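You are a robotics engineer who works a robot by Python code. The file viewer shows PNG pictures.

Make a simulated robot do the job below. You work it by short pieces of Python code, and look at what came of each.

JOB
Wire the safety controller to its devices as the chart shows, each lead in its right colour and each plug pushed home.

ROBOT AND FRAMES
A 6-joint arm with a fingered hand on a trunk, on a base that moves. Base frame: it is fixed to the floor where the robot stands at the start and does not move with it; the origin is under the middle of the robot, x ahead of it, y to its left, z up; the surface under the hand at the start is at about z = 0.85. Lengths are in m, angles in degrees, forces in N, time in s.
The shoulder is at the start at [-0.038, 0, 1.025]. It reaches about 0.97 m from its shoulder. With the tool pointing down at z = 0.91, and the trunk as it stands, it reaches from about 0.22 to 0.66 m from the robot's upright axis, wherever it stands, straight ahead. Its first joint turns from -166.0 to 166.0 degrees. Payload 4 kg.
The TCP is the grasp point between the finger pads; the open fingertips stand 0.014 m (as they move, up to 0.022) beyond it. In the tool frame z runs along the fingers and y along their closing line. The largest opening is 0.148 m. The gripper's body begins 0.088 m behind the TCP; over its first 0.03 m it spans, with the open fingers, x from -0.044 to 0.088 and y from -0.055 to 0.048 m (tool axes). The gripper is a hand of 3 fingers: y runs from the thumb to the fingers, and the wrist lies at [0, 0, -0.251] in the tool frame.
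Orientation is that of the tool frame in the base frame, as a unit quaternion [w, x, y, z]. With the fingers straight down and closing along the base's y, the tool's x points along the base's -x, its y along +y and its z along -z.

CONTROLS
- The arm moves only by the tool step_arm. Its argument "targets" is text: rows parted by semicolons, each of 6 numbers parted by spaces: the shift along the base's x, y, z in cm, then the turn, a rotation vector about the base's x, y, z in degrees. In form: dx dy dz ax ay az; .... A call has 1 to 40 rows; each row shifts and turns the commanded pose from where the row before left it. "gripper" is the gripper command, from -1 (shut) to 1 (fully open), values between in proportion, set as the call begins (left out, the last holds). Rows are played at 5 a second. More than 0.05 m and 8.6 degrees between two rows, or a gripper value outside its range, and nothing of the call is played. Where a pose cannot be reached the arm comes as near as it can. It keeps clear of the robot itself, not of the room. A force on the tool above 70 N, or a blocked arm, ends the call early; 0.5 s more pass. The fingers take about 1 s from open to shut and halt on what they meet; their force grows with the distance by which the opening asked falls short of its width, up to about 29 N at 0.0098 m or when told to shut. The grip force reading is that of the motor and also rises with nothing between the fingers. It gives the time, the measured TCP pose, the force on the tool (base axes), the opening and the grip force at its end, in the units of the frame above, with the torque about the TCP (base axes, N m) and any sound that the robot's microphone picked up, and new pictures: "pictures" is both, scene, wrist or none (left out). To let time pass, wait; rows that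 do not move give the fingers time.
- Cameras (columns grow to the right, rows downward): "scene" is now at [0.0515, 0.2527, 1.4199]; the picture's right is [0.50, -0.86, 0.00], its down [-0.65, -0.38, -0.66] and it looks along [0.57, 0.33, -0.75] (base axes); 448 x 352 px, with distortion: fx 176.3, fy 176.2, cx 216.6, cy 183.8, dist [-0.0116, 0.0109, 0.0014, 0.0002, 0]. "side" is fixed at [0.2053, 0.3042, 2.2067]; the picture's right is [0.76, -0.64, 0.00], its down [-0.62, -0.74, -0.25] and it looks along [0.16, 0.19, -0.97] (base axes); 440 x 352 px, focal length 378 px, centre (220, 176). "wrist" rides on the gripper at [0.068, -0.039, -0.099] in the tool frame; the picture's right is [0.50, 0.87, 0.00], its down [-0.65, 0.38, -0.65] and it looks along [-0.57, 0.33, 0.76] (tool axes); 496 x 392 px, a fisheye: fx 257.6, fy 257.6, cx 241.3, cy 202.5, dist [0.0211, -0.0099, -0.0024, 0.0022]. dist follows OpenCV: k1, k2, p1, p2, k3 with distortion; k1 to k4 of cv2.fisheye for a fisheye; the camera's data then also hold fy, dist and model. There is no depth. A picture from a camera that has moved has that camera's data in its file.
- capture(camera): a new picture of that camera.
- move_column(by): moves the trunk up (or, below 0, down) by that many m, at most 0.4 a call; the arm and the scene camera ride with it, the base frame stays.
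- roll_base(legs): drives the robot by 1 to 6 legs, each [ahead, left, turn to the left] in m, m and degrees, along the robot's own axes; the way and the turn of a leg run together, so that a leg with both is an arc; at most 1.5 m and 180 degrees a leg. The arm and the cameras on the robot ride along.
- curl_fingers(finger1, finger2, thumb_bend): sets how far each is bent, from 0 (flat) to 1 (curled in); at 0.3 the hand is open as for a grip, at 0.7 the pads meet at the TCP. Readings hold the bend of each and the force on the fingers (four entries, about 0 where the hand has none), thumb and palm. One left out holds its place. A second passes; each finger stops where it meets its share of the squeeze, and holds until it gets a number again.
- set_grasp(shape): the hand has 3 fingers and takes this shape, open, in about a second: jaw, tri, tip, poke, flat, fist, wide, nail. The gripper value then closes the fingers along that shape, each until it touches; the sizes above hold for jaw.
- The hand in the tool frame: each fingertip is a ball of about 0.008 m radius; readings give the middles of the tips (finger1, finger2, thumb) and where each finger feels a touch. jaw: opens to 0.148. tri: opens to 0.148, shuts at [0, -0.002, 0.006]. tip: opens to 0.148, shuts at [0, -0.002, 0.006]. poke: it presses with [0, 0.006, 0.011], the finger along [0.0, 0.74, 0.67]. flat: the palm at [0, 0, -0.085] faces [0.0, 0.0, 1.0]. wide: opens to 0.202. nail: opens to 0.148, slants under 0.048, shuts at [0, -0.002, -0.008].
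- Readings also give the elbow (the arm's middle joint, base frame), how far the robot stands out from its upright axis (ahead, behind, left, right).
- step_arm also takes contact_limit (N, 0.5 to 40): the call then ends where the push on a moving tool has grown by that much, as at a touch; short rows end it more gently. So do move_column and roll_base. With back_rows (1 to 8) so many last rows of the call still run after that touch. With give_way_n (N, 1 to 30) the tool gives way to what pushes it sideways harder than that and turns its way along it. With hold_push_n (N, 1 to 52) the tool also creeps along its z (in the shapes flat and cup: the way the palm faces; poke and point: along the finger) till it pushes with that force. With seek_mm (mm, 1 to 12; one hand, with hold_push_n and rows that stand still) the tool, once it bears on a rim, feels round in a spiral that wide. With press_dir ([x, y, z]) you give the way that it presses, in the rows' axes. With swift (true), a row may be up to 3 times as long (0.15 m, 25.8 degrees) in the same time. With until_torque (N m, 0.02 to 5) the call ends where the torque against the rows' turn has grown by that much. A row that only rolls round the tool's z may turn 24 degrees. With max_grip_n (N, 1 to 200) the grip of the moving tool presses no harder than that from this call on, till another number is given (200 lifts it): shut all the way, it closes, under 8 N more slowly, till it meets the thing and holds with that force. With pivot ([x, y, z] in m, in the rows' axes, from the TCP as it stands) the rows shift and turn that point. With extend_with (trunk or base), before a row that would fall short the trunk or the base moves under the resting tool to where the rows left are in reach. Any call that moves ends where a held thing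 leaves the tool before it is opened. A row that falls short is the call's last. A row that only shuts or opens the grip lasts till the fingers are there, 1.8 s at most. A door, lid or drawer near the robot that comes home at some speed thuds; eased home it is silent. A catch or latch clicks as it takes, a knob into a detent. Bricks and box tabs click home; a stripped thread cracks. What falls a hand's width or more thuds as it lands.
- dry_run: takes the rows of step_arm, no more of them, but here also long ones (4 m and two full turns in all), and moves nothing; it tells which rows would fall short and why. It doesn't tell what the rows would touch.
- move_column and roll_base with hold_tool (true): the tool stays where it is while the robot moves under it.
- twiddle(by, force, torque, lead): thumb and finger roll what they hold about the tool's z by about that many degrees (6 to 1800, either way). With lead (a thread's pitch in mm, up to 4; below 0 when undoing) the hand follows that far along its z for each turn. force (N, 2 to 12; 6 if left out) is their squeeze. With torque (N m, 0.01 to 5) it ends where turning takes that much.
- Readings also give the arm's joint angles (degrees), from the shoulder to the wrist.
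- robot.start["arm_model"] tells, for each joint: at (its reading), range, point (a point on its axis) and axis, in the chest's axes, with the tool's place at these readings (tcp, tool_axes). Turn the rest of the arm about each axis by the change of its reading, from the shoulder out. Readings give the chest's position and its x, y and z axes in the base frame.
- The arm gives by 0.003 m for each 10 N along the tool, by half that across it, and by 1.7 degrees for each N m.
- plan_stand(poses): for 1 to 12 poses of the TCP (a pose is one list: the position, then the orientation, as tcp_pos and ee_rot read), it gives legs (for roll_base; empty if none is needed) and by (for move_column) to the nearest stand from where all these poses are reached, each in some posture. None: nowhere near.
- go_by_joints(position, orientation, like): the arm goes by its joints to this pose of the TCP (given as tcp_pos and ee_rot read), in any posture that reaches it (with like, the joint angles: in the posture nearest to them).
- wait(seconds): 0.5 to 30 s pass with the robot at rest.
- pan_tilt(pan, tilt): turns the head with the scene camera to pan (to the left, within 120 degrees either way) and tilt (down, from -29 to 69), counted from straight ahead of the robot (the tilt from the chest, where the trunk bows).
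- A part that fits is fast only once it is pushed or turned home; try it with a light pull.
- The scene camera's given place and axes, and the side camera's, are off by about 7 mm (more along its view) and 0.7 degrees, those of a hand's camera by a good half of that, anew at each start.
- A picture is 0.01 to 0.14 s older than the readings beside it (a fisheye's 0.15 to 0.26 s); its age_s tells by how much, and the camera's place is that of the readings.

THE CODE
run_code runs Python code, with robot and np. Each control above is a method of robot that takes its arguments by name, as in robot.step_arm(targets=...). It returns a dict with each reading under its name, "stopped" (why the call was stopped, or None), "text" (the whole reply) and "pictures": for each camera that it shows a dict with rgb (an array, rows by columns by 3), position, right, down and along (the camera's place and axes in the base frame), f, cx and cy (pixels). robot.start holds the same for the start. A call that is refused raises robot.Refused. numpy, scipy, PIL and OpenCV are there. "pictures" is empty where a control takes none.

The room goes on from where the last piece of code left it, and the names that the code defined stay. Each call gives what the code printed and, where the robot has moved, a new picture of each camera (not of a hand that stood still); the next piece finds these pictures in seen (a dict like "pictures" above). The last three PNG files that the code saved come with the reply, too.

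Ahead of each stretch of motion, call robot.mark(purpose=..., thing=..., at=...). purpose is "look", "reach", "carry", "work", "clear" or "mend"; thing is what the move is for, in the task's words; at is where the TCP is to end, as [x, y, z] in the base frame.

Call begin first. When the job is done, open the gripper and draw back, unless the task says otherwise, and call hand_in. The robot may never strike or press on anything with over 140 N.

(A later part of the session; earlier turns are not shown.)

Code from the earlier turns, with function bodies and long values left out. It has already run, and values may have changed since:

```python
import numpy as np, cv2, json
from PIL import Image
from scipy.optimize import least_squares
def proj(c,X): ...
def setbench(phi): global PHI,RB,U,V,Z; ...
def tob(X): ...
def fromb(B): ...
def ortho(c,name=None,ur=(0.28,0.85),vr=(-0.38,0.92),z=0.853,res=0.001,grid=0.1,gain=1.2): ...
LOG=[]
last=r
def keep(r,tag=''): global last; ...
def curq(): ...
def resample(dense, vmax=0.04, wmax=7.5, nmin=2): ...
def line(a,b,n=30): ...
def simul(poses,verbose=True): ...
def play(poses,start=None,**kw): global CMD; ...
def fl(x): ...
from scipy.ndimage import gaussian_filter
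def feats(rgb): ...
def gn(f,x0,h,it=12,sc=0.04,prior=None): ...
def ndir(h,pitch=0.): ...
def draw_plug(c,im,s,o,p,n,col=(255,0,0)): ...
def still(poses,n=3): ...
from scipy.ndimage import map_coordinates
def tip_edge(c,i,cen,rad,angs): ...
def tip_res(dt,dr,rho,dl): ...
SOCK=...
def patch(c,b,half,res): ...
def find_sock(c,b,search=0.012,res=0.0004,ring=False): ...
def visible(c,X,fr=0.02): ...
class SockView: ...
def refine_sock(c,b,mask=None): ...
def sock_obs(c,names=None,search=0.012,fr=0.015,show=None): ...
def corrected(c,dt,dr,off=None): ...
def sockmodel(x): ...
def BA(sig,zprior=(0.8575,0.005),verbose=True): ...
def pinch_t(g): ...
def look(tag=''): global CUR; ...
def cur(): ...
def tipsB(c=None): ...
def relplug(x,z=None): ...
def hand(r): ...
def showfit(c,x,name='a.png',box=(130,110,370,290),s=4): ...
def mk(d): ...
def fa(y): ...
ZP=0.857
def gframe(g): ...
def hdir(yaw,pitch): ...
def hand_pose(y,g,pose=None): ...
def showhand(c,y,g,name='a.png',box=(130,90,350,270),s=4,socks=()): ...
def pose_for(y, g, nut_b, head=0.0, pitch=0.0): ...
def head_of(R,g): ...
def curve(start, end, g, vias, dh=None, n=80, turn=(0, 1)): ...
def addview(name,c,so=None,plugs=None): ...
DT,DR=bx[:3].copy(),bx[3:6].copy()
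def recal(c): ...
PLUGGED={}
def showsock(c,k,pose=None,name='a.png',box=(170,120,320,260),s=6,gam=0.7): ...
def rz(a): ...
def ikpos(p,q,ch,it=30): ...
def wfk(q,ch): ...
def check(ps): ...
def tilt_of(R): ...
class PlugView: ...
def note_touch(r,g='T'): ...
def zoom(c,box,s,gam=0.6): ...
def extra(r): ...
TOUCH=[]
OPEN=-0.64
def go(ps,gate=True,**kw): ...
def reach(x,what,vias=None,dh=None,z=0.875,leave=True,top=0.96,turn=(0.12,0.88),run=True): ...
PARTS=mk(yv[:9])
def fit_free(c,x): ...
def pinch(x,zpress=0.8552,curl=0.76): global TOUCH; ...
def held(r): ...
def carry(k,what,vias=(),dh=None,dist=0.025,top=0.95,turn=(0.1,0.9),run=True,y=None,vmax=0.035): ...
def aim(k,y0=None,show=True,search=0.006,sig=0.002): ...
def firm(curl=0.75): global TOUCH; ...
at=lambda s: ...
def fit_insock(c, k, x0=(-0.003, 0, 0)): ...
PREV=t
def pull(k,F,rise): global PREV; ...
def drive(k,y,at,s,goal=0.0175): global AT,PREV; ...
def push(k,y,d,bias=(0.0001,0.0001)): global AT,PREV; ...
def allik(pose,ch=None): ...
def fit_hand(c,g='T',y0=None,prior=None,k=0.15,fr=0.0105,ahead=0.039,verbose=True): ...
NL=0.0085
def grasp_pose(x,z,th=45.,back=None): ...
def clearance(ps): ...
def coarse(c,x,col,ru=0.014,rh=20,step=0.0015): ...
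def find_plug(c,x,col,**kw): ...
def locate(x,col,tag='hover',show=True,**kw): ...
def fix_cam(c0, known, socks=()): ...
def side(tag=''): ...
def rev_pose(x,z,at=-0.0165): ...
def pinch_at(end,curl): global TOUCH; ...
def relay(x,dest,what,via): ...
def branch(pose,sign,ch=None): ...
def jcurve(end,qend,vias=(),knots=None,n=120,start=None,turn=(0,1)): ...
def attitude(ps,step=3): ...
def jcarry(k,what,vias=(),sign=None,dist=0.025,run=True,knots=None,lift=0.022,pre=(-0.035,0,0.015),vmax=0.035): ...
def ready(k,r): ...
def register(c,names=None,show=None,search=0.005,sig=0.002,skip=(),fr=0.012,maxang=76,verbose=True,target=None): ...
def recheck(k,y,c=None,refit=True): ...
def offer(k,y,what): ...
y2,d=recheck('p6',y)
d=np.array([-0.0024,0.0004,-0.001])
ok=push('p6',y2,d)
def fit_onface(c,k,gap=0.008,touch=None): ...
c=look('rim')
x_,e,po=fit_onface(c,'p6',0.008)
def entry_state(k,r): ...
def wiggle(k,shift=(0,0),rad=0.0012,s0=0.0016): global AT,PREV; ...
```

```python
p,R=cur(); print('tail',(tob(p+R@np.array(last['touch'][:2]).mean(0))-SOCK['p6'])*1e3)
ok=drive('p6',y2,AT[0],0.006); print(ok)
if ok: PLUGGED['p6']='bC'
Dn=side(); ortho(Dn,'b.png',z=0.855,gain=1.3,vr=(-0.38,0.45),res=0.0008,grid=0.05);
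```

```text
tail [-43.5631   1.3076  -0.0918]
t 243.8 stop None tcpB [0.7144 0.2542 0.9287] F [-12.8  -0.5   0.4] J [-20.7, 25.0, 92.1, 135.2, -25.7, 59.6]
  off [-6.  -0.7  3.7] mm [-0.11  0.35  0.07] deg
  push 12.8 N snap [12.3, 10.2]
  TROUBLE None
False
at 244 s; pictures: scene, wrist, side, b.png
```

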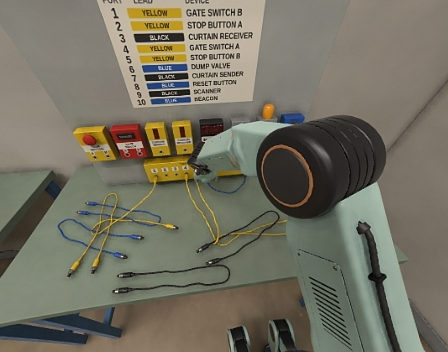

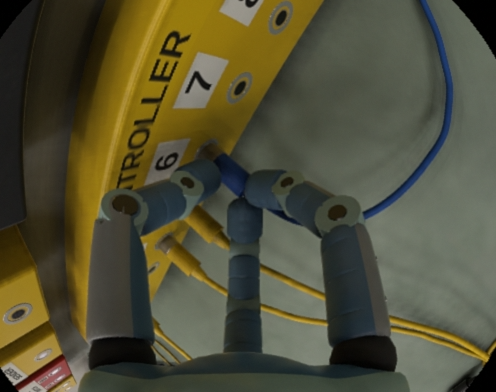

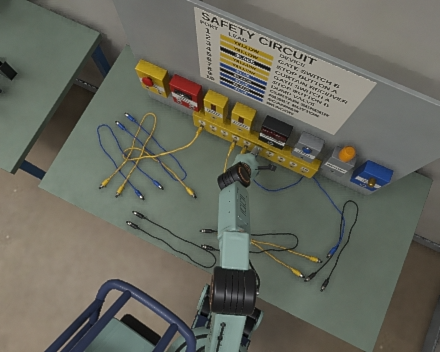

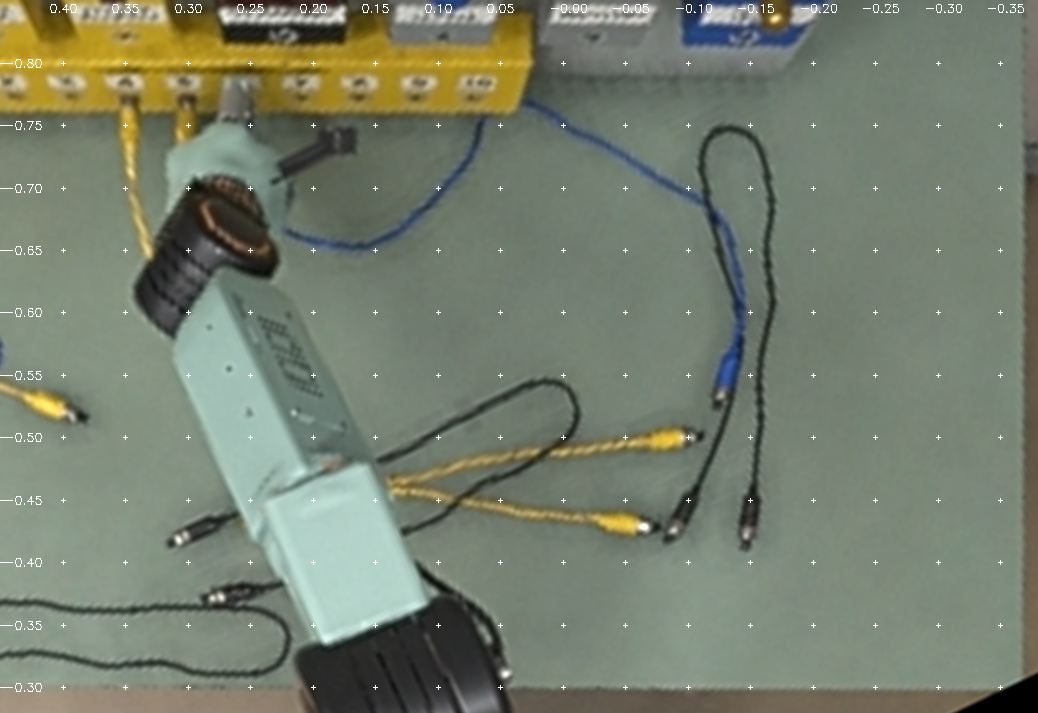

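```python
def held(r): return min(r['finger forces'][:2])>2 and np.linalg.norm(np.subtract(*r['fingertips'][:2]))>0.0143
hand(last); ok=pull('p6',12.8,AT[0](AT[1])[0][2]-AT[0](0)[0][2]); print(ok); assert ok
PLUGGED['p6']='bC'; Image.open('a.png').save('b.png')
def jreach(x,what,vias=(),sign=None,knots=None,z=0.876,run=True,leave=True,ztop=0.04,th=45.):
    p,R=cur(); b=tob(p); end=grasp_pose(x,z,th); sign=sign or np.sign(curq()[3]); above=(end[0]+Z*0.022,end[1]); qa=branch(above,sign); e=tob(above[0])
    s1=(p-U*0.016+Z*0.024,R) if leave else (p,R)
    dn=(line((p,R),s1,8) if leave else [(p,R)])+jcurve(above,qa,([b+[-0.05,0,ztop]] if leave else [])+list(vias)+[e+[0,0,0.025]],knots=knots,start=s1)[1:]+line(above,end,6)[1:]
    ps=([(p,R)] if leave else [])+still(resample(dn,vmax=0.035,wmax=7.5),4); clearance(ps); attitude(ps,4)
    if not run: simul(ps); return ps
    robot.mark(purpose="reach",thing=what,at=fl(grasp_pose(x,0.857)[0]))
    return go(ps,gripper=OPEN)
x0,e=find_plug(Dn,[.438,-.096,150],'k',ru=0.01,rh=16,step=.002); print(x0,e,allik(grasp_pose(x0,.857)))
r=jreach(x0,"black lead's plug for port 7",vias=[(0.52,0.05,0.96)]); x=locate(x0,'k')
```

```text
open 0.014 grip 11.0 bend [0.69, 0.7, 0.63] ff [12.3, 10.2, 0.0, 0.0, 0.0, 0.0] tips [[0.0098, 0.0071, 0.004], [-0.0056, 0.0062, 0.0038], [-0.0002, -0.022, 0.0061]] touch [[0.0062, 0.0051, 0.0112], [-0.0041, 0.0046, 0.011], None] tq [-0.1, 0.19, -0.06]
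t 248.9 stop None tcpB [0.7102 0.2545 0.9232] F [2.  0.1 0. ] J [-20.8, 24.4, 94.3, 131.8, -24.4, 63.3]
  off [ 1.1 -0.4  2.4] mm [0.07 0.04 0.07] deg
  panel shift [-2.1  1.8  1.2] {'p7': 0.3, 'p8': 0.0, 'recv': 0.3}
  pull 1.9 N None gap -1.6 mm yaw,pitch [-6.6  7.6] e 0.037
True
[  0.4414  -0.0968 151.3234] 0.01707115410555554 (array([27., 43., 75.,  5., 98., -1.]), np.float64(0.0))
  clearance palm, wrist, camera, thumb [0.051 0.083 0.047 0.015] lowest tcp 0.887
  head/pitch/roll [(-3, -8, 0), (13, -4, -6), (40, -3, -16), (67, -10, -23), (96, -16, -18), (126, -13, -7), (151, 0, 0), (151, 0, 0)]
rows 30 endJ [ 27.  41.  75.   5. 100.  -1.] margin [129.  77.  19.  31.  13. 109.] min|J6| 2 err 0.0000 wrist umax 0.612
t 256.0 stop None tcpB [ 0.4565 -0.1063  0.8849] F [ 0.5 -0.1  0.2] J [27.2, 41.1, 74.7, 5.3, 99.6, -0.9]
  off [-0.3 -1.  -2.1] mm [-0.09 -0.2  -0.14] deg
  plug [  0.44    -0.1    152.7965] e 0.019 tips rel [[-42.4, -19.6, 15.8], [-41.1, 18.2, 16.3]]
at 257 s; pictures: scene, wrist, side, b.png, a.png
```

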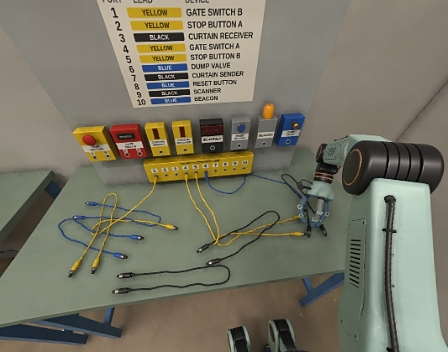

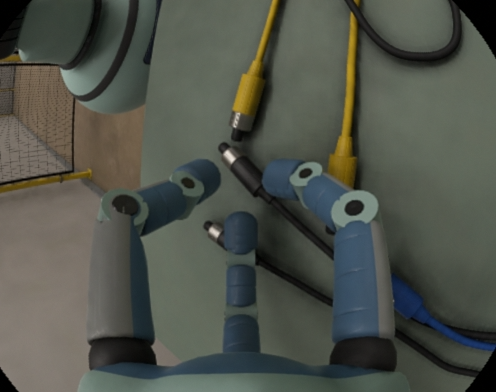

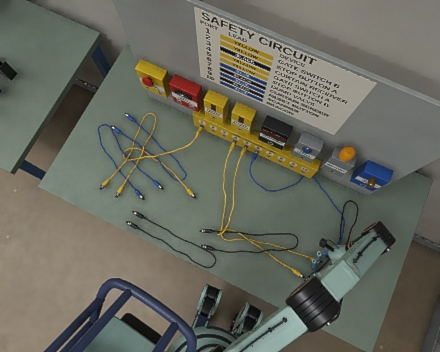

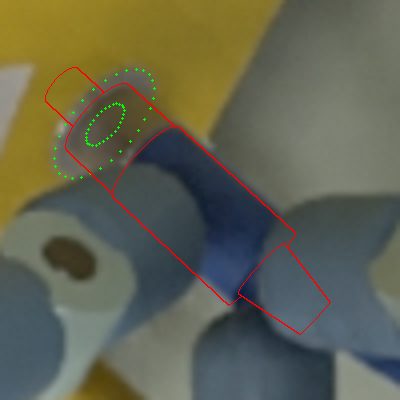

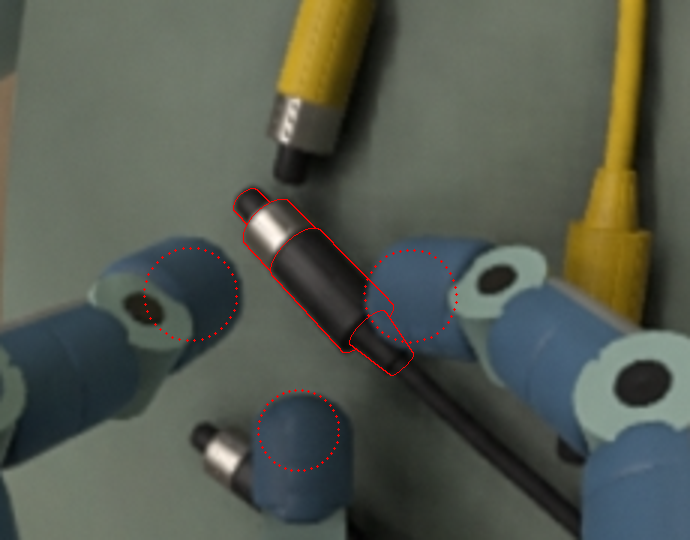

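```python
def take(x,zpress=0.8552,th=45.):
    r=pinch_at(grasp_pose(x,zpress,th),0.76)
    for n_ in(0.76,0.77):
        if not held(r) or min(r['finger forces'][:2])>=5.8: break
        r=firm(n_)
    TOUCH.clear(); return r
r=take(x); assert held(r)
r=jcarry('p7',"black lead's plug for port 7",vias=[(0.47,-0.03,0.94),(0.56,0.12,0.955)])
def ready(k,r):
    for n_ in(0.76,0.77,0.78):
        if min(r['finger forces'][:2])>=6.0: break
        r=firm(n_); r=keep(robot.wait(seconds=0.5)); note_touch(r)
    return aim(k),r
y,r=ready('p7',r)
```

```text
t 261.5 stop None tcpB [ 0.4547 -0.1078  0.8695] F [-2.2 -0.7  9.9] J [26.8, 42.5, 74.9, 4.4, 97.9, -2.3]
  off [-0.9  0.3  3.3] mm [ 0.27 -0.41  0.23] deg
  pressed [7.8, 2.2] stop None
open 0.0101 grip 5.3 bend [0.71, 0.69, 0.63] ff [4.9, 5.2, 0.1, 0.0, 0.0, 0.1] tips [[0.0065, 0.0035, 0.0028], [-0.0108, 0.0038, 0.0044], [-0.0001, -0.0216, 0.0062]] touch [[0.0019, 0.0031, 0.0056], [-0.0059, 0.004, 0.0058], None] tq [0.0, 0.0, -0.01]
open 0.0074 grip 8.4 bend [0.72, 0.7, 0.63] ff [8.1, 8.8, 0.0, 0.1, 0.1, 0.1] tips [[0.0067, -0.0002, 0.0015], [-0.0106, 0.0011, 0.004], [-0.0001, -0.0216, 0.0062]] touch [[0.0027, 0.0002, 0.0049], [-0.0059, 0.0007, 0.0045], None] tq [-0.02, 0.01, -0.04]
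  clearance palm, wrist, camera, thumb [0.096 0.081 0.09  0.049] lowest tcp 0.881
  head/pitch/roll [(152, 0, 0), (138, -11, 1), (121, -20, -1), (101, -24, -6), (80, -23, -12), (60, -17, -15), (43, -10, -13), (26, -5, -8), (8, -1, -2), (0, 0, 0), (0, 0, 0)]
rows 31 endJ [-16.  17. 112.  75. -14. 115.] margin [137.  76.  25.  89.  15.  57.] min|J6| 1 err 0.0000 wrist umax 0.614
t 270.2 stop None tcpB [0.6771 0.2072 0.9246] F [ 0.7 -0.9 -0.2] J [-16.5, 17.1, 111.8, 76.2, -14.4, 113.9]
  off [ 1.  -0.3  1.2] mm [-0.25  0.13 -0.05] deg
open 0.0073 grip 8.0 bend [0.72, 0.7, 0.63] ff [8.8, 7.7, 0.1, 0.0, 0.1, 0.0] tips [[0.0067, -0.0002, 0.0015], [-0.0089, 0.0017, 0.0042], [-0.0001, -0.0216, 0.0062]] touch [[0.0033, 0.0025, 0.0076], [-0.0045, 0.0011, 0.008], None] tq [0.03, 0.01, 0.04]
  panel shift [-1.5  1.4 -0.9] {'p7': 0.1, 'p8': 0.1, 'send': 0.1}
  in hand: nut [43.3  8.3 -2.9] yaw,pitch [10.3  5.8] ahead of touch 39.0 axis off touch [ 0.6 -0.2] tip [51.6  9.8 -2.1] e 0.029
  tip-socket [-24.7   8.4   7.9] dir [0.979 0.179 0.099]
at 271 s; pictures: scene, wrist, side, a.png
```

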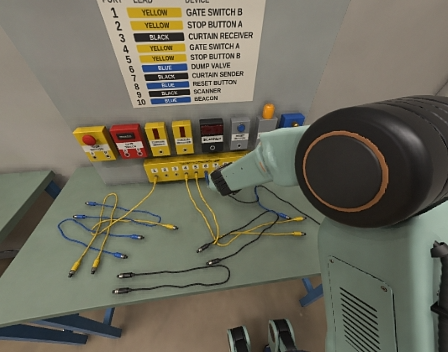

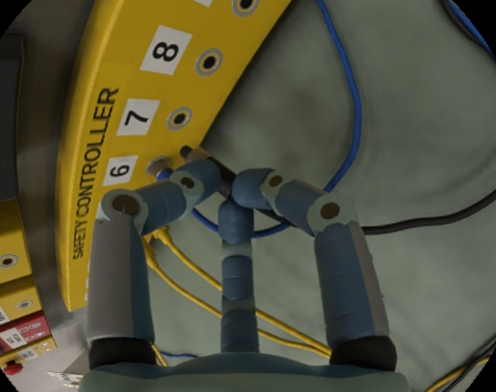

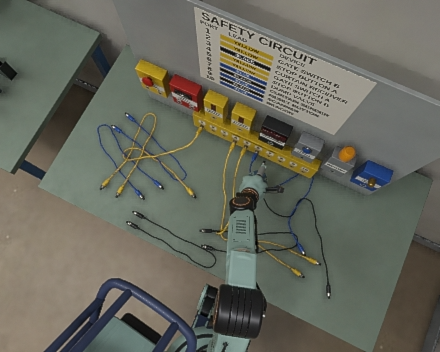

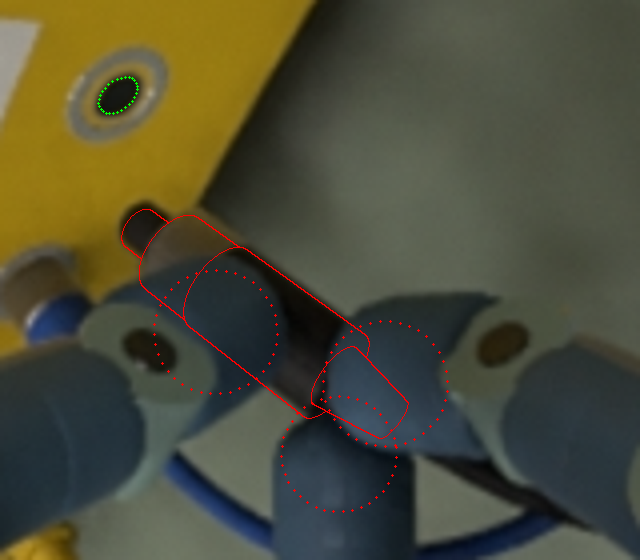

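```python
def feats(rgb):
    x=rgb.astype(float); Sx=x.sum(-1)+40
    return np.stack([(x[...,0]-x[...,2])/Sx,2*(2*x[...,1]-x[...,0]-x[...,2])/Sx,0.10*np.log(Sx)],-1)
def feats2(rgb):
    x=rgb.astype(float); m=np.median(x.sum(-1)); Y=(x@[.3,.59,.11])*3/m
    return np.stack([0.9*(x[...,0]-x[...,2])/m,1.6*(2*x[...,1]-x[...,0]-x[...,2])/m,0.22*Y],-1)
def cam(tag,i=-1): return corrected([c_ for c_ in LOG if c_['tag']==tag][i],DT,DR)
ca=cam('aim p7'); cb=cam('aim p6'); cv_=cam('vpinch',0); ck=cam('hover'); cl=cam('laid')
tiles=[]
for c_,box in((ca,(170,135,225,180)),(cb,(172,130,227,175)),(cv_,(140,135,195,180))):
    tiles.append(zoom(c_,box,9,.75))
xv,e=find_plug(cv_,[.618,-.09,151],'b'); print(xv,e)
draw_plug(ca,tiles[0],9,(170,135),*hand_pose(y,'T',(ca['tcp'],ca['R']))); draw_plug(cb,tiles[1],9,(172,130),*hand_pose(np.array([.0435,.0024,-.0023,3.8,8.4]),'T',(cb['tcp'],cb['R']))); draw_plug(cv_,tiles[2],9,(140,135),fromb([xv[0],xv[1],ZP])+ndir(xv[2])*.021,ndir(xv[2]))
Image.fromarray(np.hstack(tiles)).save('a.png'); print(PARTS)
```

```text
[  0.6192  -0.0895 154.7242] 0.01943393035953821
[(0, 0.008, 0.0035, 0.0035), (np.float64(-0.010333221948849445), 0, np.float64(0.006794072803973959), np.float64(0.006794072803973959)), (np.float64(-0.033716560039337554), np.float64(-0.010333221948849445), np.float64(0.007138958817671357), np.float64(0.007138958817671357)), (np.float64(-0.04430716062215042), np.float64(-0.033716560039337554), np.float64(0.003173723322975029), np.float64(0.004959119248488648))]
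at 271 s; pictures: a.png
```

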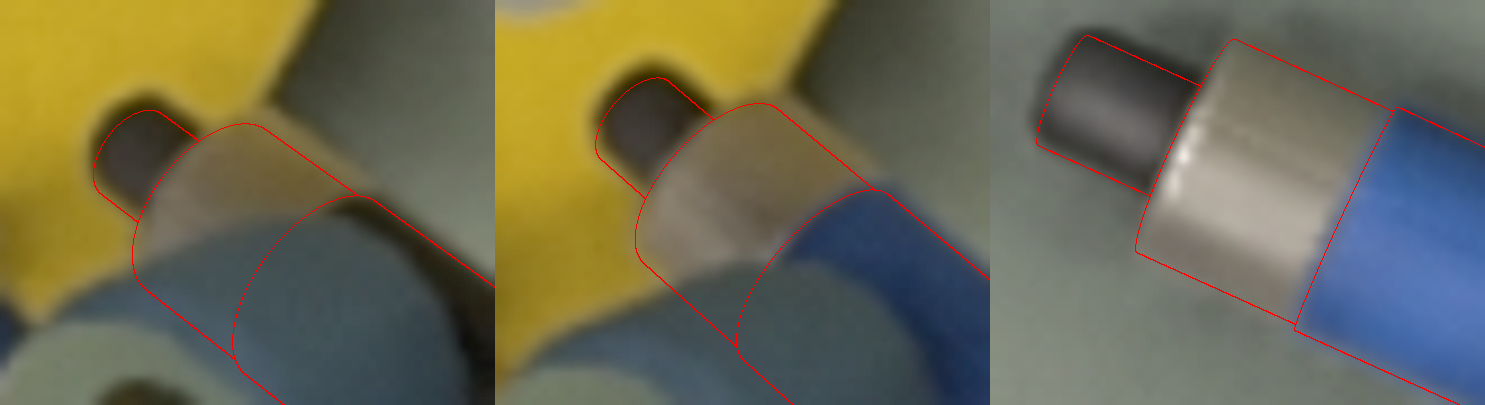

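```python
import inspect
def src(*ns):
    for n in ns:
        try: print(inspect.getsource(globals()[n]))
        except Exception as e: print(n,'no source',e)
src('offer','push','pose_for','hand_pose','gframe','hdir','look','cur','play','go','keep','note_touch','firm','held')
```

```text
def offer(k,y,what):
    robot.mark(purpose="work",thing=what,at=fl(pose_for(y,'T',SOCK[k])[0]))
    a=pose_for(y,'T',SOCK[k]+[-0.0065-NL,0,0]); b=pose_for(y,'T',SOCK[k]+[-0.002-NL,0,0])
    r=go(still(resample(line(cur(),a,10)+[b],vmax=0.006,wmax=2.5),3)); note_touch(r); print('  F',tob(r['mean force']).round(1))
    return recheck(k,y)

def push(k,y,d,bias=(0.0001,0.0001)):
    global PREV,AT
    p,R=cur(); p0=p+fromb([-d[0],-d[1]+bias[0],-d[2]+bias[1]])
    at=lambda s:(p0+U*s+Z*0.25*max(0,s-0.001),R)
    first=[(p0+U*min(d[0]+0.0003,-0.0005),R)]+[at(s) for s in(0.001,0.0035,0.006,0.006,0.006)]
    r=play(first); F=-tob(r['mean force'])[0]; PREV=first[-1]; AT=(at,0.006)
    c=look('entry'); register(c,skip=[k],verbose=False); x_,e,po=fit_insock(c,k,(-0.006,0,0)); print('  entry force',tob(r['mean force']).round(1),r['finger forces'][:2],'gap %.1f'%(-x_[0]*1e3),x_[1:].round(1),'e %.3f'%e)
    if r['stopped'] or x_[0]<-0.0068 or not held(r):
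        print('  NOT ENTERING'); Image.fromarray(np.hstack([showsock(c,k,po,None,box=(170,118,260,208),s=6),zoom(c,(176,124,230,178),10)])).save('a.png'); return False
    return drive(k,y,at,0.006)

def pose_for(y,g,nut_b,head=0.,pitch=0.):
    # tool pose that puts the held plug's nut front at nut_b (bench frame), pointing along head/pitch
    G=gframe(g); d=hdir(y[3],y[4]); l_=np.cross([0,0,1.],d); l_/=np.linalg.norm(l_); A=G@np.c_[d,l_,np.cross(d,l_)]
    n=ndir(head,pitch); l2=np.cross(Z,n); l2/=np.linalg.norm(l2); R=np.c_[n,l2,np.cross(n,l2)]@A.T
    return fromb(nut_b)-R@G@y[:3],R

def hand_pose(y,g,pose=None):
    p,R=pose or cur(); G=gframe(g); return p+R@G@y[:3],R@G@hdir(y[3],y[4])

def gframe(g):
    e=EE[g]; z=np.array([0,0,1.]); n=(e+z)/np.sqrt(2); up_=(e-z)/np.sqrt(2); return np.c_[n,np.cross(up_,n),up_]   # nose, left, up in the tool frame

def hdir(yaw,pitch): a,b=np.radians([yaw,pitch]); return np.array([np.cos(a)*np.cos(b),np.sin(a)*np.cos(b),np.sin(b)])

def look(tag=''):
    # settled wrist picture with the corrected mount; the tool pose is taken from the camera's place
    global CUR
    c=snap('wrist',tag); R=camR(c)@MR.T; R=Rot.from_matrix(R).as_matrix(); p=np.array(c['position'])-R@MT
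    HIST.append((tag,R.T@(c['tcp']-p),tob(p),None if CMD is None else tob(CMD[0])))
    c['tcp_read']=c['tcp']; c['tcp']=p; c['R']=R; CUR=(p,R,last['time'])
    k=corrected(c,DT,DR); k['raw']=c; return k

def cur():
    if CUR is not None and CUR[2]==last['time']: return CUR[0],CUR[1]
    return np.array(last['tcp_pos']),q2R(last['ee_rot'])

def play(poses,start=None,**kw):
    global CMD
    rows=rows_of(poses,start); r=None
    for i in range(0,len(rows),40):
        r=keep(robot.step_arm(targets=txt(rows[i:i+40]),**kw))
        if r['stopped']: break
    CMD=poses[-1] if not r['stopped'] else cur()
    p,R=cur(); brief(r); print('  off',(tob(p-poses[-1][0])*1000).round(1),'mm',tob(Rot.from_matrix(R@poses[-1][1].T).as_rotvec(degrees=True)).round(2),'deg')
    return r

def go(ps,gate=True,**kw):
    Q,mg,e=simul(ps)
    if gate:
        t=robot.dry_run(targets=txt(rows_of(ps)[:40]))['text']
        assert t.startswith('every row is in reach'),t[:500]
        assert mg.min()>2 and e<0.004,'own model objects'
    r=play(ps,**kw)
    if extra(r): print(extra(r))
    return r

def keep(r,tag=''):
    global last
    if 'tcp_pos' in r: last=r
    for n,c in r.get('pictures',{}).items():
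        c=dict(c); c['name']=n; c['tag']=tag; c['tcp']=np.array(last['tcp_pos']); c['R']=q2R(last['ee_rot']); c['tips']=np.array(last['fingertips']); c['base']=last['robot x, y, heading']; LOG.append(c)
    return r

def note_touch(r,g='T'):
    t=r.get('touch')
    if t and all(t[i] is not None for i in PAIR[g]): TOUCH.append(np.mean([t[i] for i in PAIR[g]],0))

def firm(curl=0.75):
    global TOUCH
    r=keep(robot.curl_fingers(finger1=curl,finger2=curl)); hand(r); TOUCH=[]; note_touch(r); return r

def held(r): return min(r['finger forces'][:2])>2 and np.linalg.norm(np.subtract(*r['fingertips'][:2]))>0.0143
at 271 s; pictures: none, as the robot has not moved
```

```python
PARTS0=list(PARTS)
c=look('aim p7 b'); register(c)
ims=[]
for P in (PARTS0,[(0,0.0085,0.0039,0.0039),(PARTS0[1][0],0,0.0072,0.0072),(PARTS0[2][0],PARTS0[2][1],0.0072,0.0072),PARTS0[3]]):
    PARTS[:]=P
    yy=fit_hand(c,'T',y); pn,nn=hand_pose(yy,'T'); print(((tob(pn+nn*NL)-SOCK['p7'])*1e3).round(1))
    box=(180,125,260,205); im=zoom(c,box,7); draw_plug(c,im,7,box[:2],pn,nn); ims.append(im)
PARTS[:]=PARTS0
ims.append(zoom(c,box,7))
Image.fromarray(np.hstack(ims)).save('a.png')
Image.fromarray(c['rgb']).resize((992,784)).save('b.png')
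```

```text
panel shift [-1.5  1.3 -1. ] {'p7': 0.1, 'p8': 0.0, 'send': 0.1, 'recv': 0.5}
  in hand: nut [42.9  8.1 -2.5] yaw,pitch [9.9 6.6] ahead of touch 38.7 axis off touch [ 0.7 -0.2] tip [51.2  9.5 -1.5] e 0.029
[-25.1   8.1   8.6]
  in hand: nut [43.   8.5 -3.4] yaw,pitch [10.8  4.7] ahead of touch 38.8 axis off touch [0.5 0.2] tip [51.3 10.  -2.7] e 0.030
[-25.    8.6   7.4]
at 271 s; pictures: a.png, b.png
```

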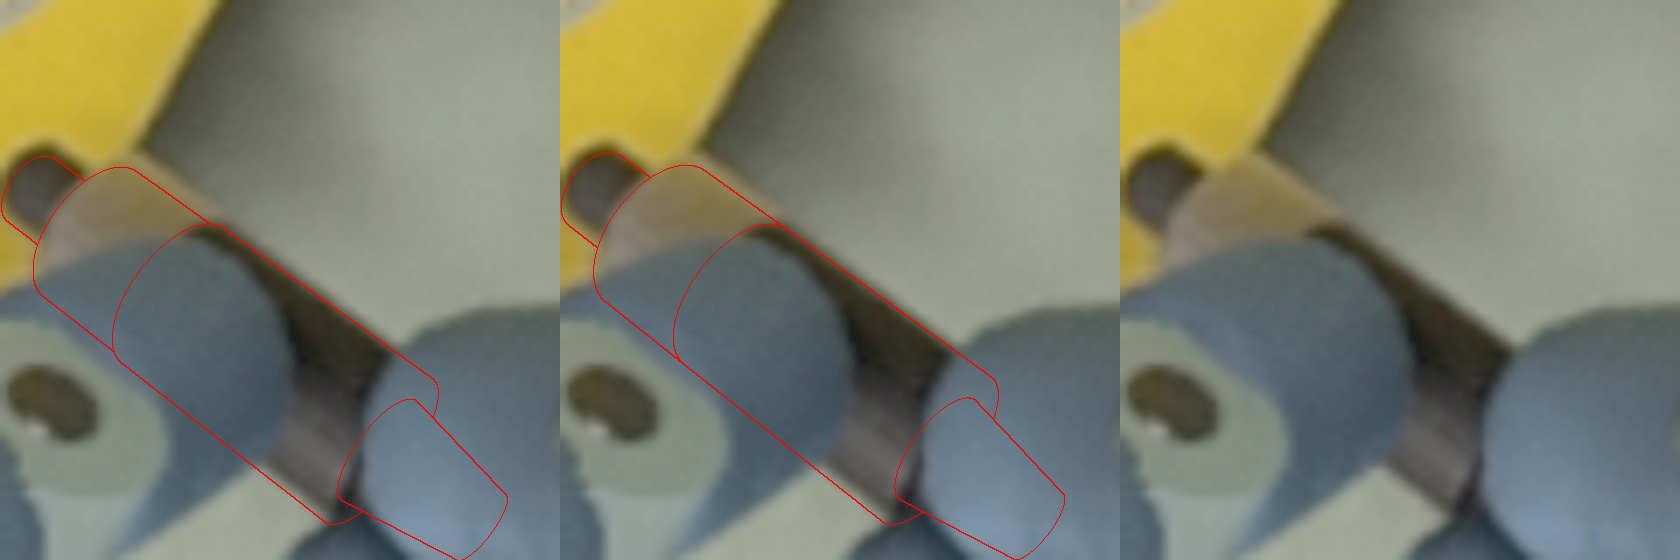

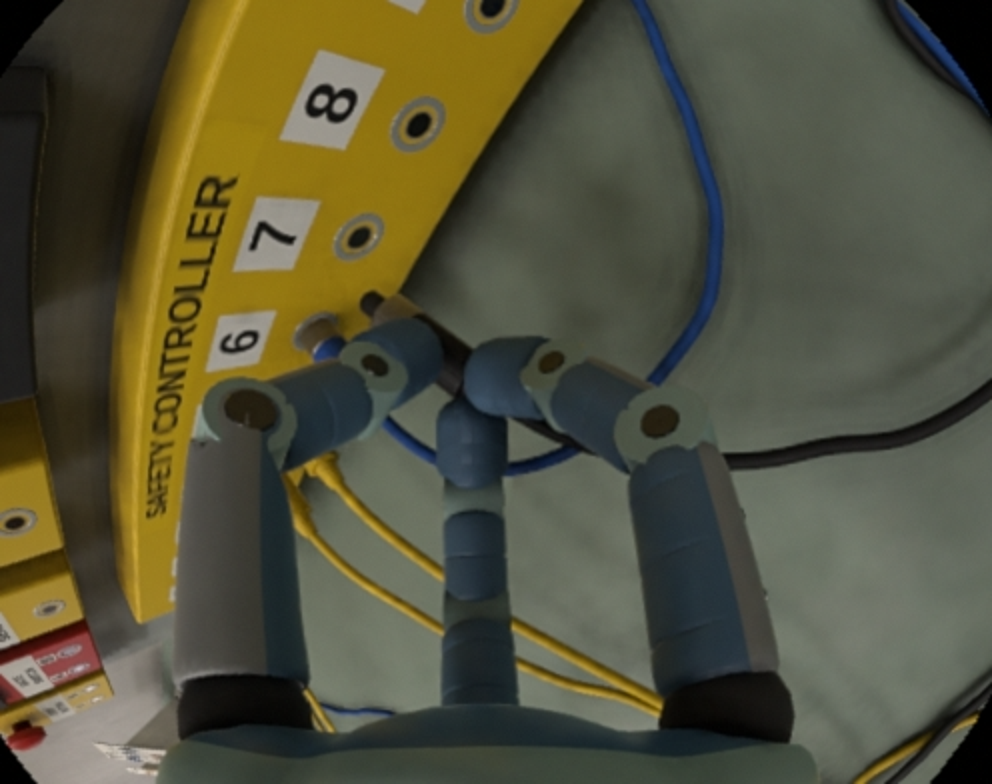

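```python
def nose_outline(c,pn,nn,rad=0.0037,L=0.0083):
    # silhouette points of the nose (convex hull of both rims), kept where they lie outside the nut
    s=np.cross(nn,Z); s/=np.linalg.norm(s); t=np.cross(nn,s); an=np.linspace(0,2*np.pi,73)[:-1]; ring=np.cos(an)[:,None]*s+np.sin(an)[:,None]*t
    P=np.vstack([proj(c,pn+nn*L+ring*rad),proj(c,pn+ring*rad)]).astype(np.float32); h=cv2.convexHull(P)[:,0]
    nut=cv2.convexHull(np.vstack([proj(c,pn+ring*.0072),proj(c,pn-nn*.01+ring*.0072)]).astype(np.float32))
    h=np.vstack([h,h[:1]]); d=np.r_[0,np.cumsum(np.linalg.norm(np.diff(h,axis=0),axis=1))]; ts=np.arange(0,d[-1],1.0); Q=np.c_[np.interp(ts,d,h[:,0]),np.interp(ts,d,h[:,1])]
    T=np.roll(Q,-1,0)-np.roll(Q,1,0); N=np.c_[T[:,1],-T[:,0]]; N/=np.linalg.norm(N,axis=1)[:,None]; N*=np.sign(((Q-Q.mean(0))*N).sum(1))[:,None]
    ok=np.array([cv2.pointPolygonTest(nut,(float(a),float(b)),True)<-2.0 for a,b in Q]); return Q[ok],N[ok]
def nose_meas(c,pn,nn):
    Q,N=nose_outline(c,pn,nn); g=c['rgb'].astype(float)[...,:2].mean(-1); ss=np.arange(-3.5,3.6,0.1); out=[]
    for q,n in zip(Q,N):
        a=map_coordinates(g,[q[1]+n[1]*ss,q[0]+n[0]*ss],order=3); da=np.gradient(gaussian_filter(a,4)); i=da.argmax(); out.append((ss[i],da[i]*10))
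    out=np.array(out); ok=(out[:,1]>8)&(np.abs(out[:,0])<3.2)
    if ok.sum()<8: return None
    A=np.c_[N[ok],np.ones(ok.sum())]; x=least_squares(lambda x:np.r_[A@x-out[ok,0],x[2]*1.0],[0,0,0],loss='soft_l1',f_scale=0.3).x
    return x,ok.sum(),len(ok),np.abs(A@x-out[ok,0]).mean()
yy=fit_hand(c,'T',y); pn,nn=hand_pose(yy,'T'); print(nose_meas(c,pn,nn))
for tag in ['aim p4','aim p5','aim p1','aim p6']:
    try:
        k_=cam(tag); y_=fit_hand(k_,'T',None,verbose=False); print(tag,y_.round(4),nose_meas(k_,*hand_pose(y_,'T',(k_['tcp'],k_['R']))))
    except Exception as e: print(tag,repr(e))
```

```text
in hand: nut [42.9  8.1 -2.5] yaw,pitch [9.9 6.6] ahead of touch 38.7 axis off touch [ 0.7 -0.2] tip [51.2  9.5 -1.5] e 0.029
(array([ 0.2099, -1.3658,  0.0232]), np.int64(21), 21, np.float64(0.16616510945419116))
aim p4 IndexError('list index out of range')
aim p5 [ 0.0436  0.0045 -0.0077  5.0279 -1.2994] (array([ 0.2128, -0.8988, -0.1335]), np.int64(20), 20, np.float64(0.1169088172937672))
aim p1 [ 0.0429 -0.001  -0.0084 -3.4863 -1.8183] (array([-0.7149, -0.7139, -0.1151]), np.int64(22), 22, np.float64(0.21419286424218775))
aim p6 [ 0.0437  0.0026 -0.0025  3.7027  8.7966] (array([ 0.4349, -1.2609, -0.0014]), np.int64(25), 25, np.float64(0.19276179288084322))
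at 271 s; pictures: none, as the robot has not moved
```

```python
def nose_fix(c,y,verbose=True):
    G=gframe('T'); pose=lambda y:(c['tcp']+c['R']@G@y[:3],c['R']@G@hdir(y[3],y[4])); y=np.array(y,float)
    for it in range(2):
        p,n=pose(y); m=nose_meas(c,p,n)
        if m is None or m[3]>0.45: print('  nose not measured',m); return y
        X=p+n*0.006; v=X-c['position']; v/=np.linalg.norm(v); s=np.cross(n,v); s/=np.linalg.norm(s)
        J=np.c_[(proj(c,X+s*1e-3)-proj(c,X))[0],(proj(c,X+n*1e-3)-proj(c,X))[0]]/1e-3; a=np.linalg.solve(J,m[0][:2])
        tail=y[:3]-hdir(y[3],y[4])*.03; tip=y[:3]+hdir(y[3],y[4])*.006+G.T@c['R'].T@(s*a[0]+n*a[1]); d=tip-tail; d/=np.linalg.norm(d)
        y=np.r_[tip-d*.006,np.degrees(np.arctan2(d[1],d[0])),np.degrees(np.arcsin(d[2]))]
        if verbose and it==0: print('  nose off px',m[0].round(2),'-> mm side, along',(a*1e3).round(2),'n',m[1],'res %.2f'%m[3])
    return y
y=nose_fix(c,yy); print(y)
def offer(k,y,what,refit=False):
    robot.mark(purpose="work",thing=what,at=fl(pose_for(y,'T',SOCK[k])[0]))
    a=pose_for(y,'T',SOCK[k]+[-0.0065-NL,0,0]); b=pose_for(y,'T',SOCK[k]+[-0.002-NL,0,0])
    r=go(still(resample(line(cur(),a,10)+[b],vmax=0.006,wmax=2.5),3)); note_touch(r); print('  F',tob(r['mean force']).round(1))
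    return recheck(k,y,refit=refit)
y2,d=offer('p7',y,'black plug into port 7')
```

```text
nose off px [ 0.21 -1.37  0.02] -> mm side, along [-0.76  0.49] n 21 res 0.17
[ 0.0436  0.0077 -0.0027  8.9444  6.0313]
rows 10 endJ [-18.  22. 101. 118. -23.  79.] margin [146.  96.  36.  46.  92.  63.] min|J6| 15 err 0.0000 wrist umax 0.543
t 273.1 stop None tcpB [0.6989 0.209  0.9218] F [ 0.1 -1.  -0.1] J [-18.3, 21.8, 100.4, 118.4, -23.0, 79.1]
  off [0.6 0.8 1.3] mm [ 0.28  0.07 -0.17] deg
  F [-0.4 -0.1  0. ]
  panel shift [-1.8  2.1 -0.2] {'p8': 0.0, 'p9': 0.3, 'recv': 0.4, 'p7': 0.5}
  tip-socket [-1.7  0.7 -0.1] [ 1.    -0.003 -0.001]
at 273 s; pictures: scene, wrist, side, a.png
```

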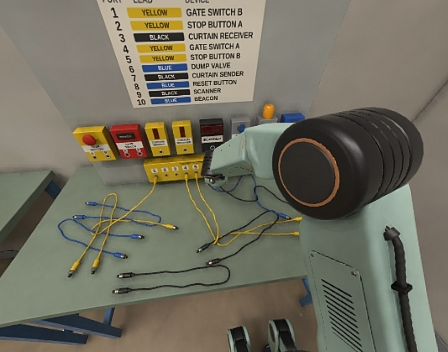

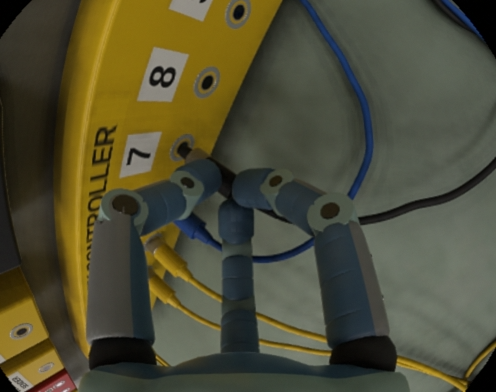

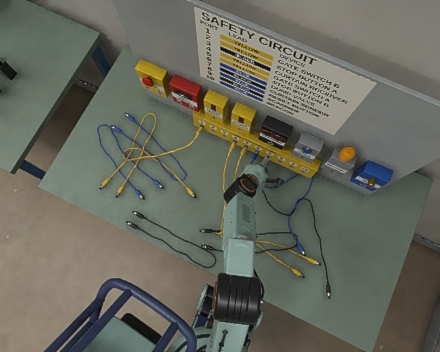

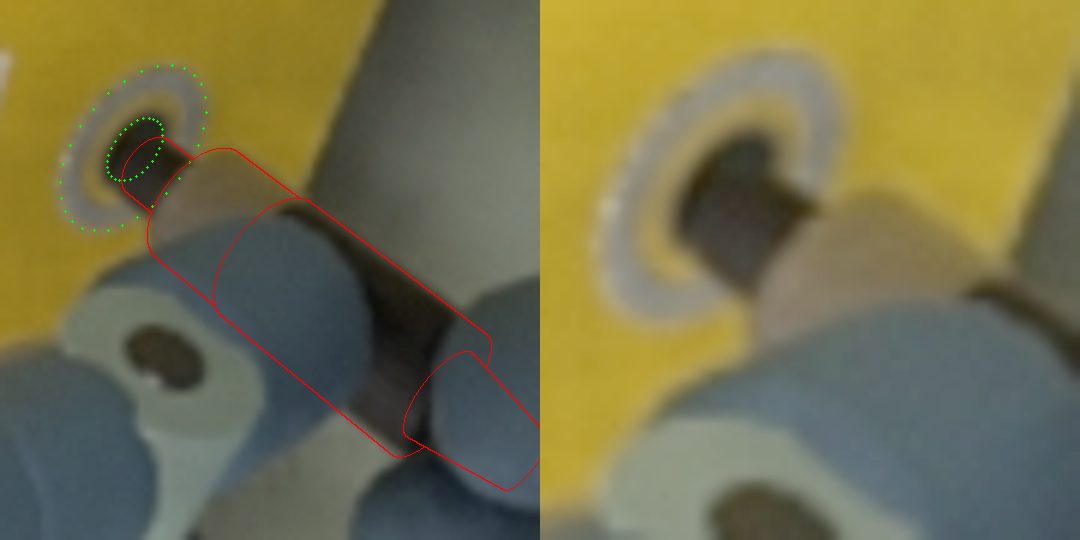

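```python
ok=push('p7',y2,d,bias=(0,0)); print(ok)
if ok: PLUGGED['p7']='kC'
```

```text
t 274.6 stop None tcpB [0.7034 0.2079 0.9239] F [-7.5  0.2  0.2] J [-17.9, 22.3, 99.1, 120.7, -23.3, 76.5]
  off [-2.7 -1.3  1.3] mm [ 0.09  0.11 -0.05] deg
  entry force [-7.4  0.3 -0.4] [11.7, 9.7] gap 5.2 [-13.7  23.9] e 0.026
t 279.4 stop None tcpB [0.7105 0.2085 0.9252] F [-20.5   1.4  -3.2] J [-17.7, 23.2, 96.9, 124.5, -24.1, 72.5]
  off [-7.1 -0.7 -0.3] mm [-0.05  0.69 -0.16] deg
  push 20.5 N None [16.0, 14.6]
  panel shift [-1.   2.4 -0.2] {'p8': 0.1, 'p9': 0.1, 'recv': 0.0}
  NO SNAP [ -0.0051 -13.772   27.0753] 0.025891203498248107
False
at 280 s; pictures: scene, wrist, side, a.png
```

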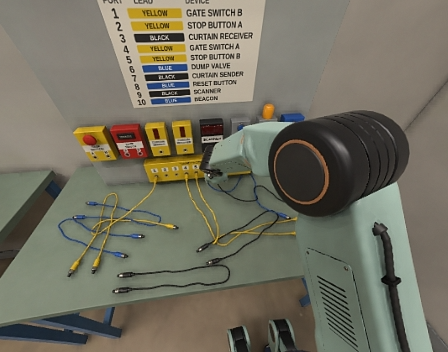

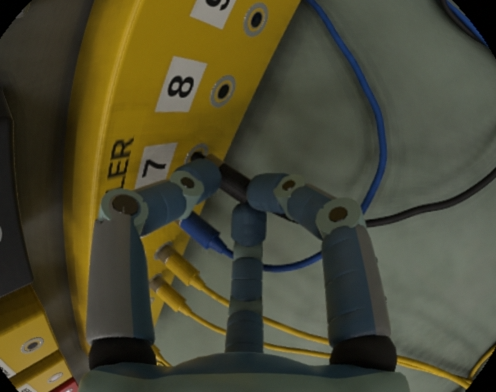

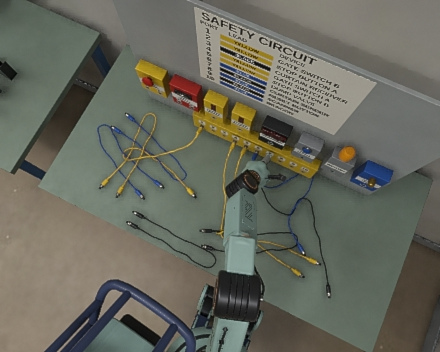

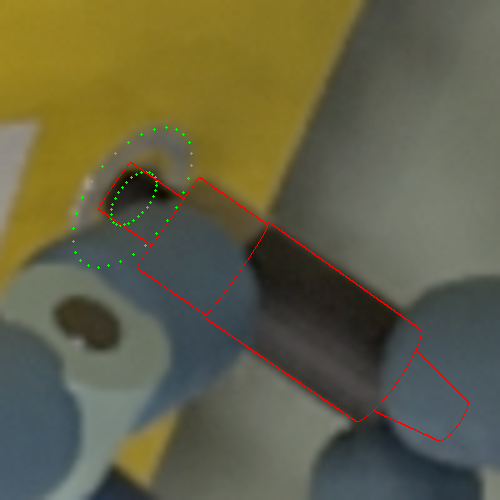

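```python
ims=[]
for tag in ('offer p7','entry','nosnap'):
    k_=cam(tag); uv=np.round(proj(k_,fromb(SOCK['p7']))[0]).astype(int); a,b=uv-[20,22]
    ims.append(zoom(k_,(a,b,a+80,b+80),7))
Image.fromarray(np.hstack(ims)).save('a.png')
hand(last); print(last['text'][:1500])
```

```text
open 0.0154 grip 15.6 bend [0.7, 0.68, 0.63] ff [16.0, 14.6, 0.0, 0.0, 0.0, 0.0] tips [[0.007, 0.0072, 0.0044], [-0.0086, 0.0099, 0.0047], [-0.0001, -0.0216, 0.0062]] touch [[0.0052, 0.0067, 0.0101], [-0.0061, 0.0088, 0.01], None] tq [-0.1, 0.25, -0.04]
time: 279.4
tcp_pos: [0.5592, 0.4853, 0.9252]
ee_rot: [-0.256, 0.753, -0.57, 0.205]
ft_force: [-19.2, -7.2, -3.2]
mean force: [-18.84, -7.09, -2.84]
torque: [-0.1, 0.25, -0.04]
opening: 0.0154
grip_force: 15.6
shape: fingers
bend: [0.7, 0.68, 0.63]
finger forces: [16.0, 14.6, 0.0, 0.0, 0.0, 0.0]
fingertips: [[0.007, 0.0072, 0.0044], [-0.0086, 0.0099, 0.0047], [-0.0001, -0.0216, 0.0062]]
touch: [[0.0052, 0.0067, 0.0101], [-0.0061, 0.0088, 0.01], -]
joint angles: [-17.7, 23.2, 0.0, 96.9, 124.5, -24.1, 72.5]
elbow: [0.2071, 0.2447, 1.3173]
joints allow a turn about the tool's z of: [100.0, -240.0]
trunk travel left (down, up): [-0.175, 0.142]
robot x, y, heading: [0.0528, 0.1137, 25.1]
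stands out: [0.647, 0.314, 0.346, 0.26]
chest position: [-0.0109, 0.0836, 1.0305]
chest axes: [[0.8904, 0.4156, -0.1857], [-0.423, 0.9061, -0.0002], [0.1682, 0.0787, 0.9826]]
head pan, tilt: [-8.1, 45.0]
at 280 s; pictures: a.png
```

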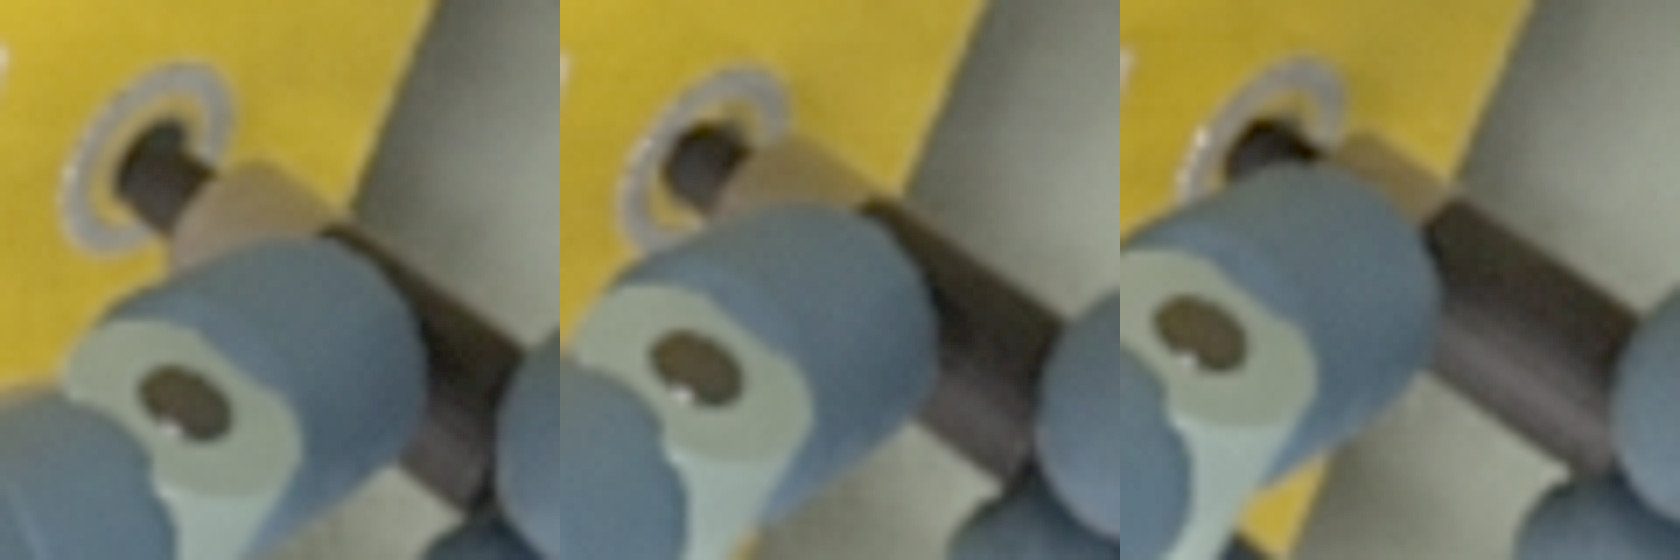

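```python
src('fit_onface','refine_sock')
def nose_onface(c,k,n,L=0.0087,rad=0.0037,z=None):
    pass
ims=[]
for tag in ('entry','nosnap'):
    k_=cam(tag); register(k_,skip=['p7'])
    try: print(tag,fit_onface(k_,'p7'))
    except Exception as e: print(repr(e))
    uv=np.round(proj(k_,fromb(SOCK['p7']))[0]).astype(int); a,b=uv-[18,18]; s=20
    im=zoom(k_,(a,b,a+40,b+40),s,0.5); an=np.linspace(0,6.283,40)
    for rad in(.0042,.01):
        for p_ in proj(k_,fromb(SOCK['p7']+rad*np.c_[0*an,np.cos(an),np.sin(an)])): cv2.circle(im,(int((p_[0]-a+.5)*s),int((p_[1]-b+.5)*s)),2,(0,255,0),-1)
    o=proj(k_,fromb(SOCK['p7']))[0]
    for dd,col in(([0,.002,0],(255,0,0)),([0,0,.002],(0,0,255)),([-.002,0,0],(255,255,255))):
        p_=proj(k_,fromb(SOCK['p7']+dd))[0]; cv2.line(im,(int((o[0]-a+.5)*s),int((o[1]-b+.5)*s)),(int((p_[0]-a+.5)*s),int((p_[1]-b+.5)*s)),col,2)
    ims.append(im)
Image.fromarray(np.hstack(ims)).save('a.png')
```

```text
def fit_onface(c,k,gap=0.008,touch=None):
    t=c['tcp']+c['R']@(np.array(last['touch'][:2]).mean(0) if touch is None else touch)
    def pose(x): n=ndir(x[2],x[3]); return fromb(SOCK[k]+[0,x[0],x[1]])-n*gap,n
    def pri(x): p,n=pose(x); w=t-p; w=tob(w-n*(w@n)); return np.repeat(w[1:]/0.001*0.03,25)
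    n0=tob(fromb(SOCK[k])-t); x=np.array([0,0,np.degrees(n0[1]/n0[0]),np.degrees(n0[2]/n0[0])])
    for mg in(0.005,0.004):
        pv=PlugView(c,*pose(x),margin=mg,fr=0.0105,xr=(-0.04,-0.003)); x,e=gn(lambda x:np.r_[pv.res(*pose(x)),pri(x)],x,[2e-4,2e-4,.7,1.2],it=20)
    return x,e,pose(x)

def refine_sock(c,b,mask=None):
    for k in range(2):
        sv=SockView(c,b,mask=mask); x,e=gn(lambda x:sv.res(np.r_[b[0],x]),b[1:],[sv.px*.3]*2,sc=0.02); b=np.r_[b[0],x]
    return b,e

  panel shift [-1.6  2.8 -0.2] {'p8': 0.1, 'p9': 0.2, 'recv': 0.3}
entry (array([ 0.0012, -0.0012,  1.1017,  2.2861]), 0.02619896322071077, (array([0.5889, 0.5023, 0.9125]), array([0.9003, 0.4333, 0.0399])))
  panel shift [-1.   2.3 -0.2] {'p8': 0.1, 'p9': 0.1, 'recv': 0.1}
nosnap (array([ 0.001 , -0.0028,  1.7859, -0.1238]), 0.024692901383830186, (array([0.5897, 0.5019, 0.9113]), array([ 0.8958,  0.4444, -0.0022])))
at 280 s; pictures: a.png
```

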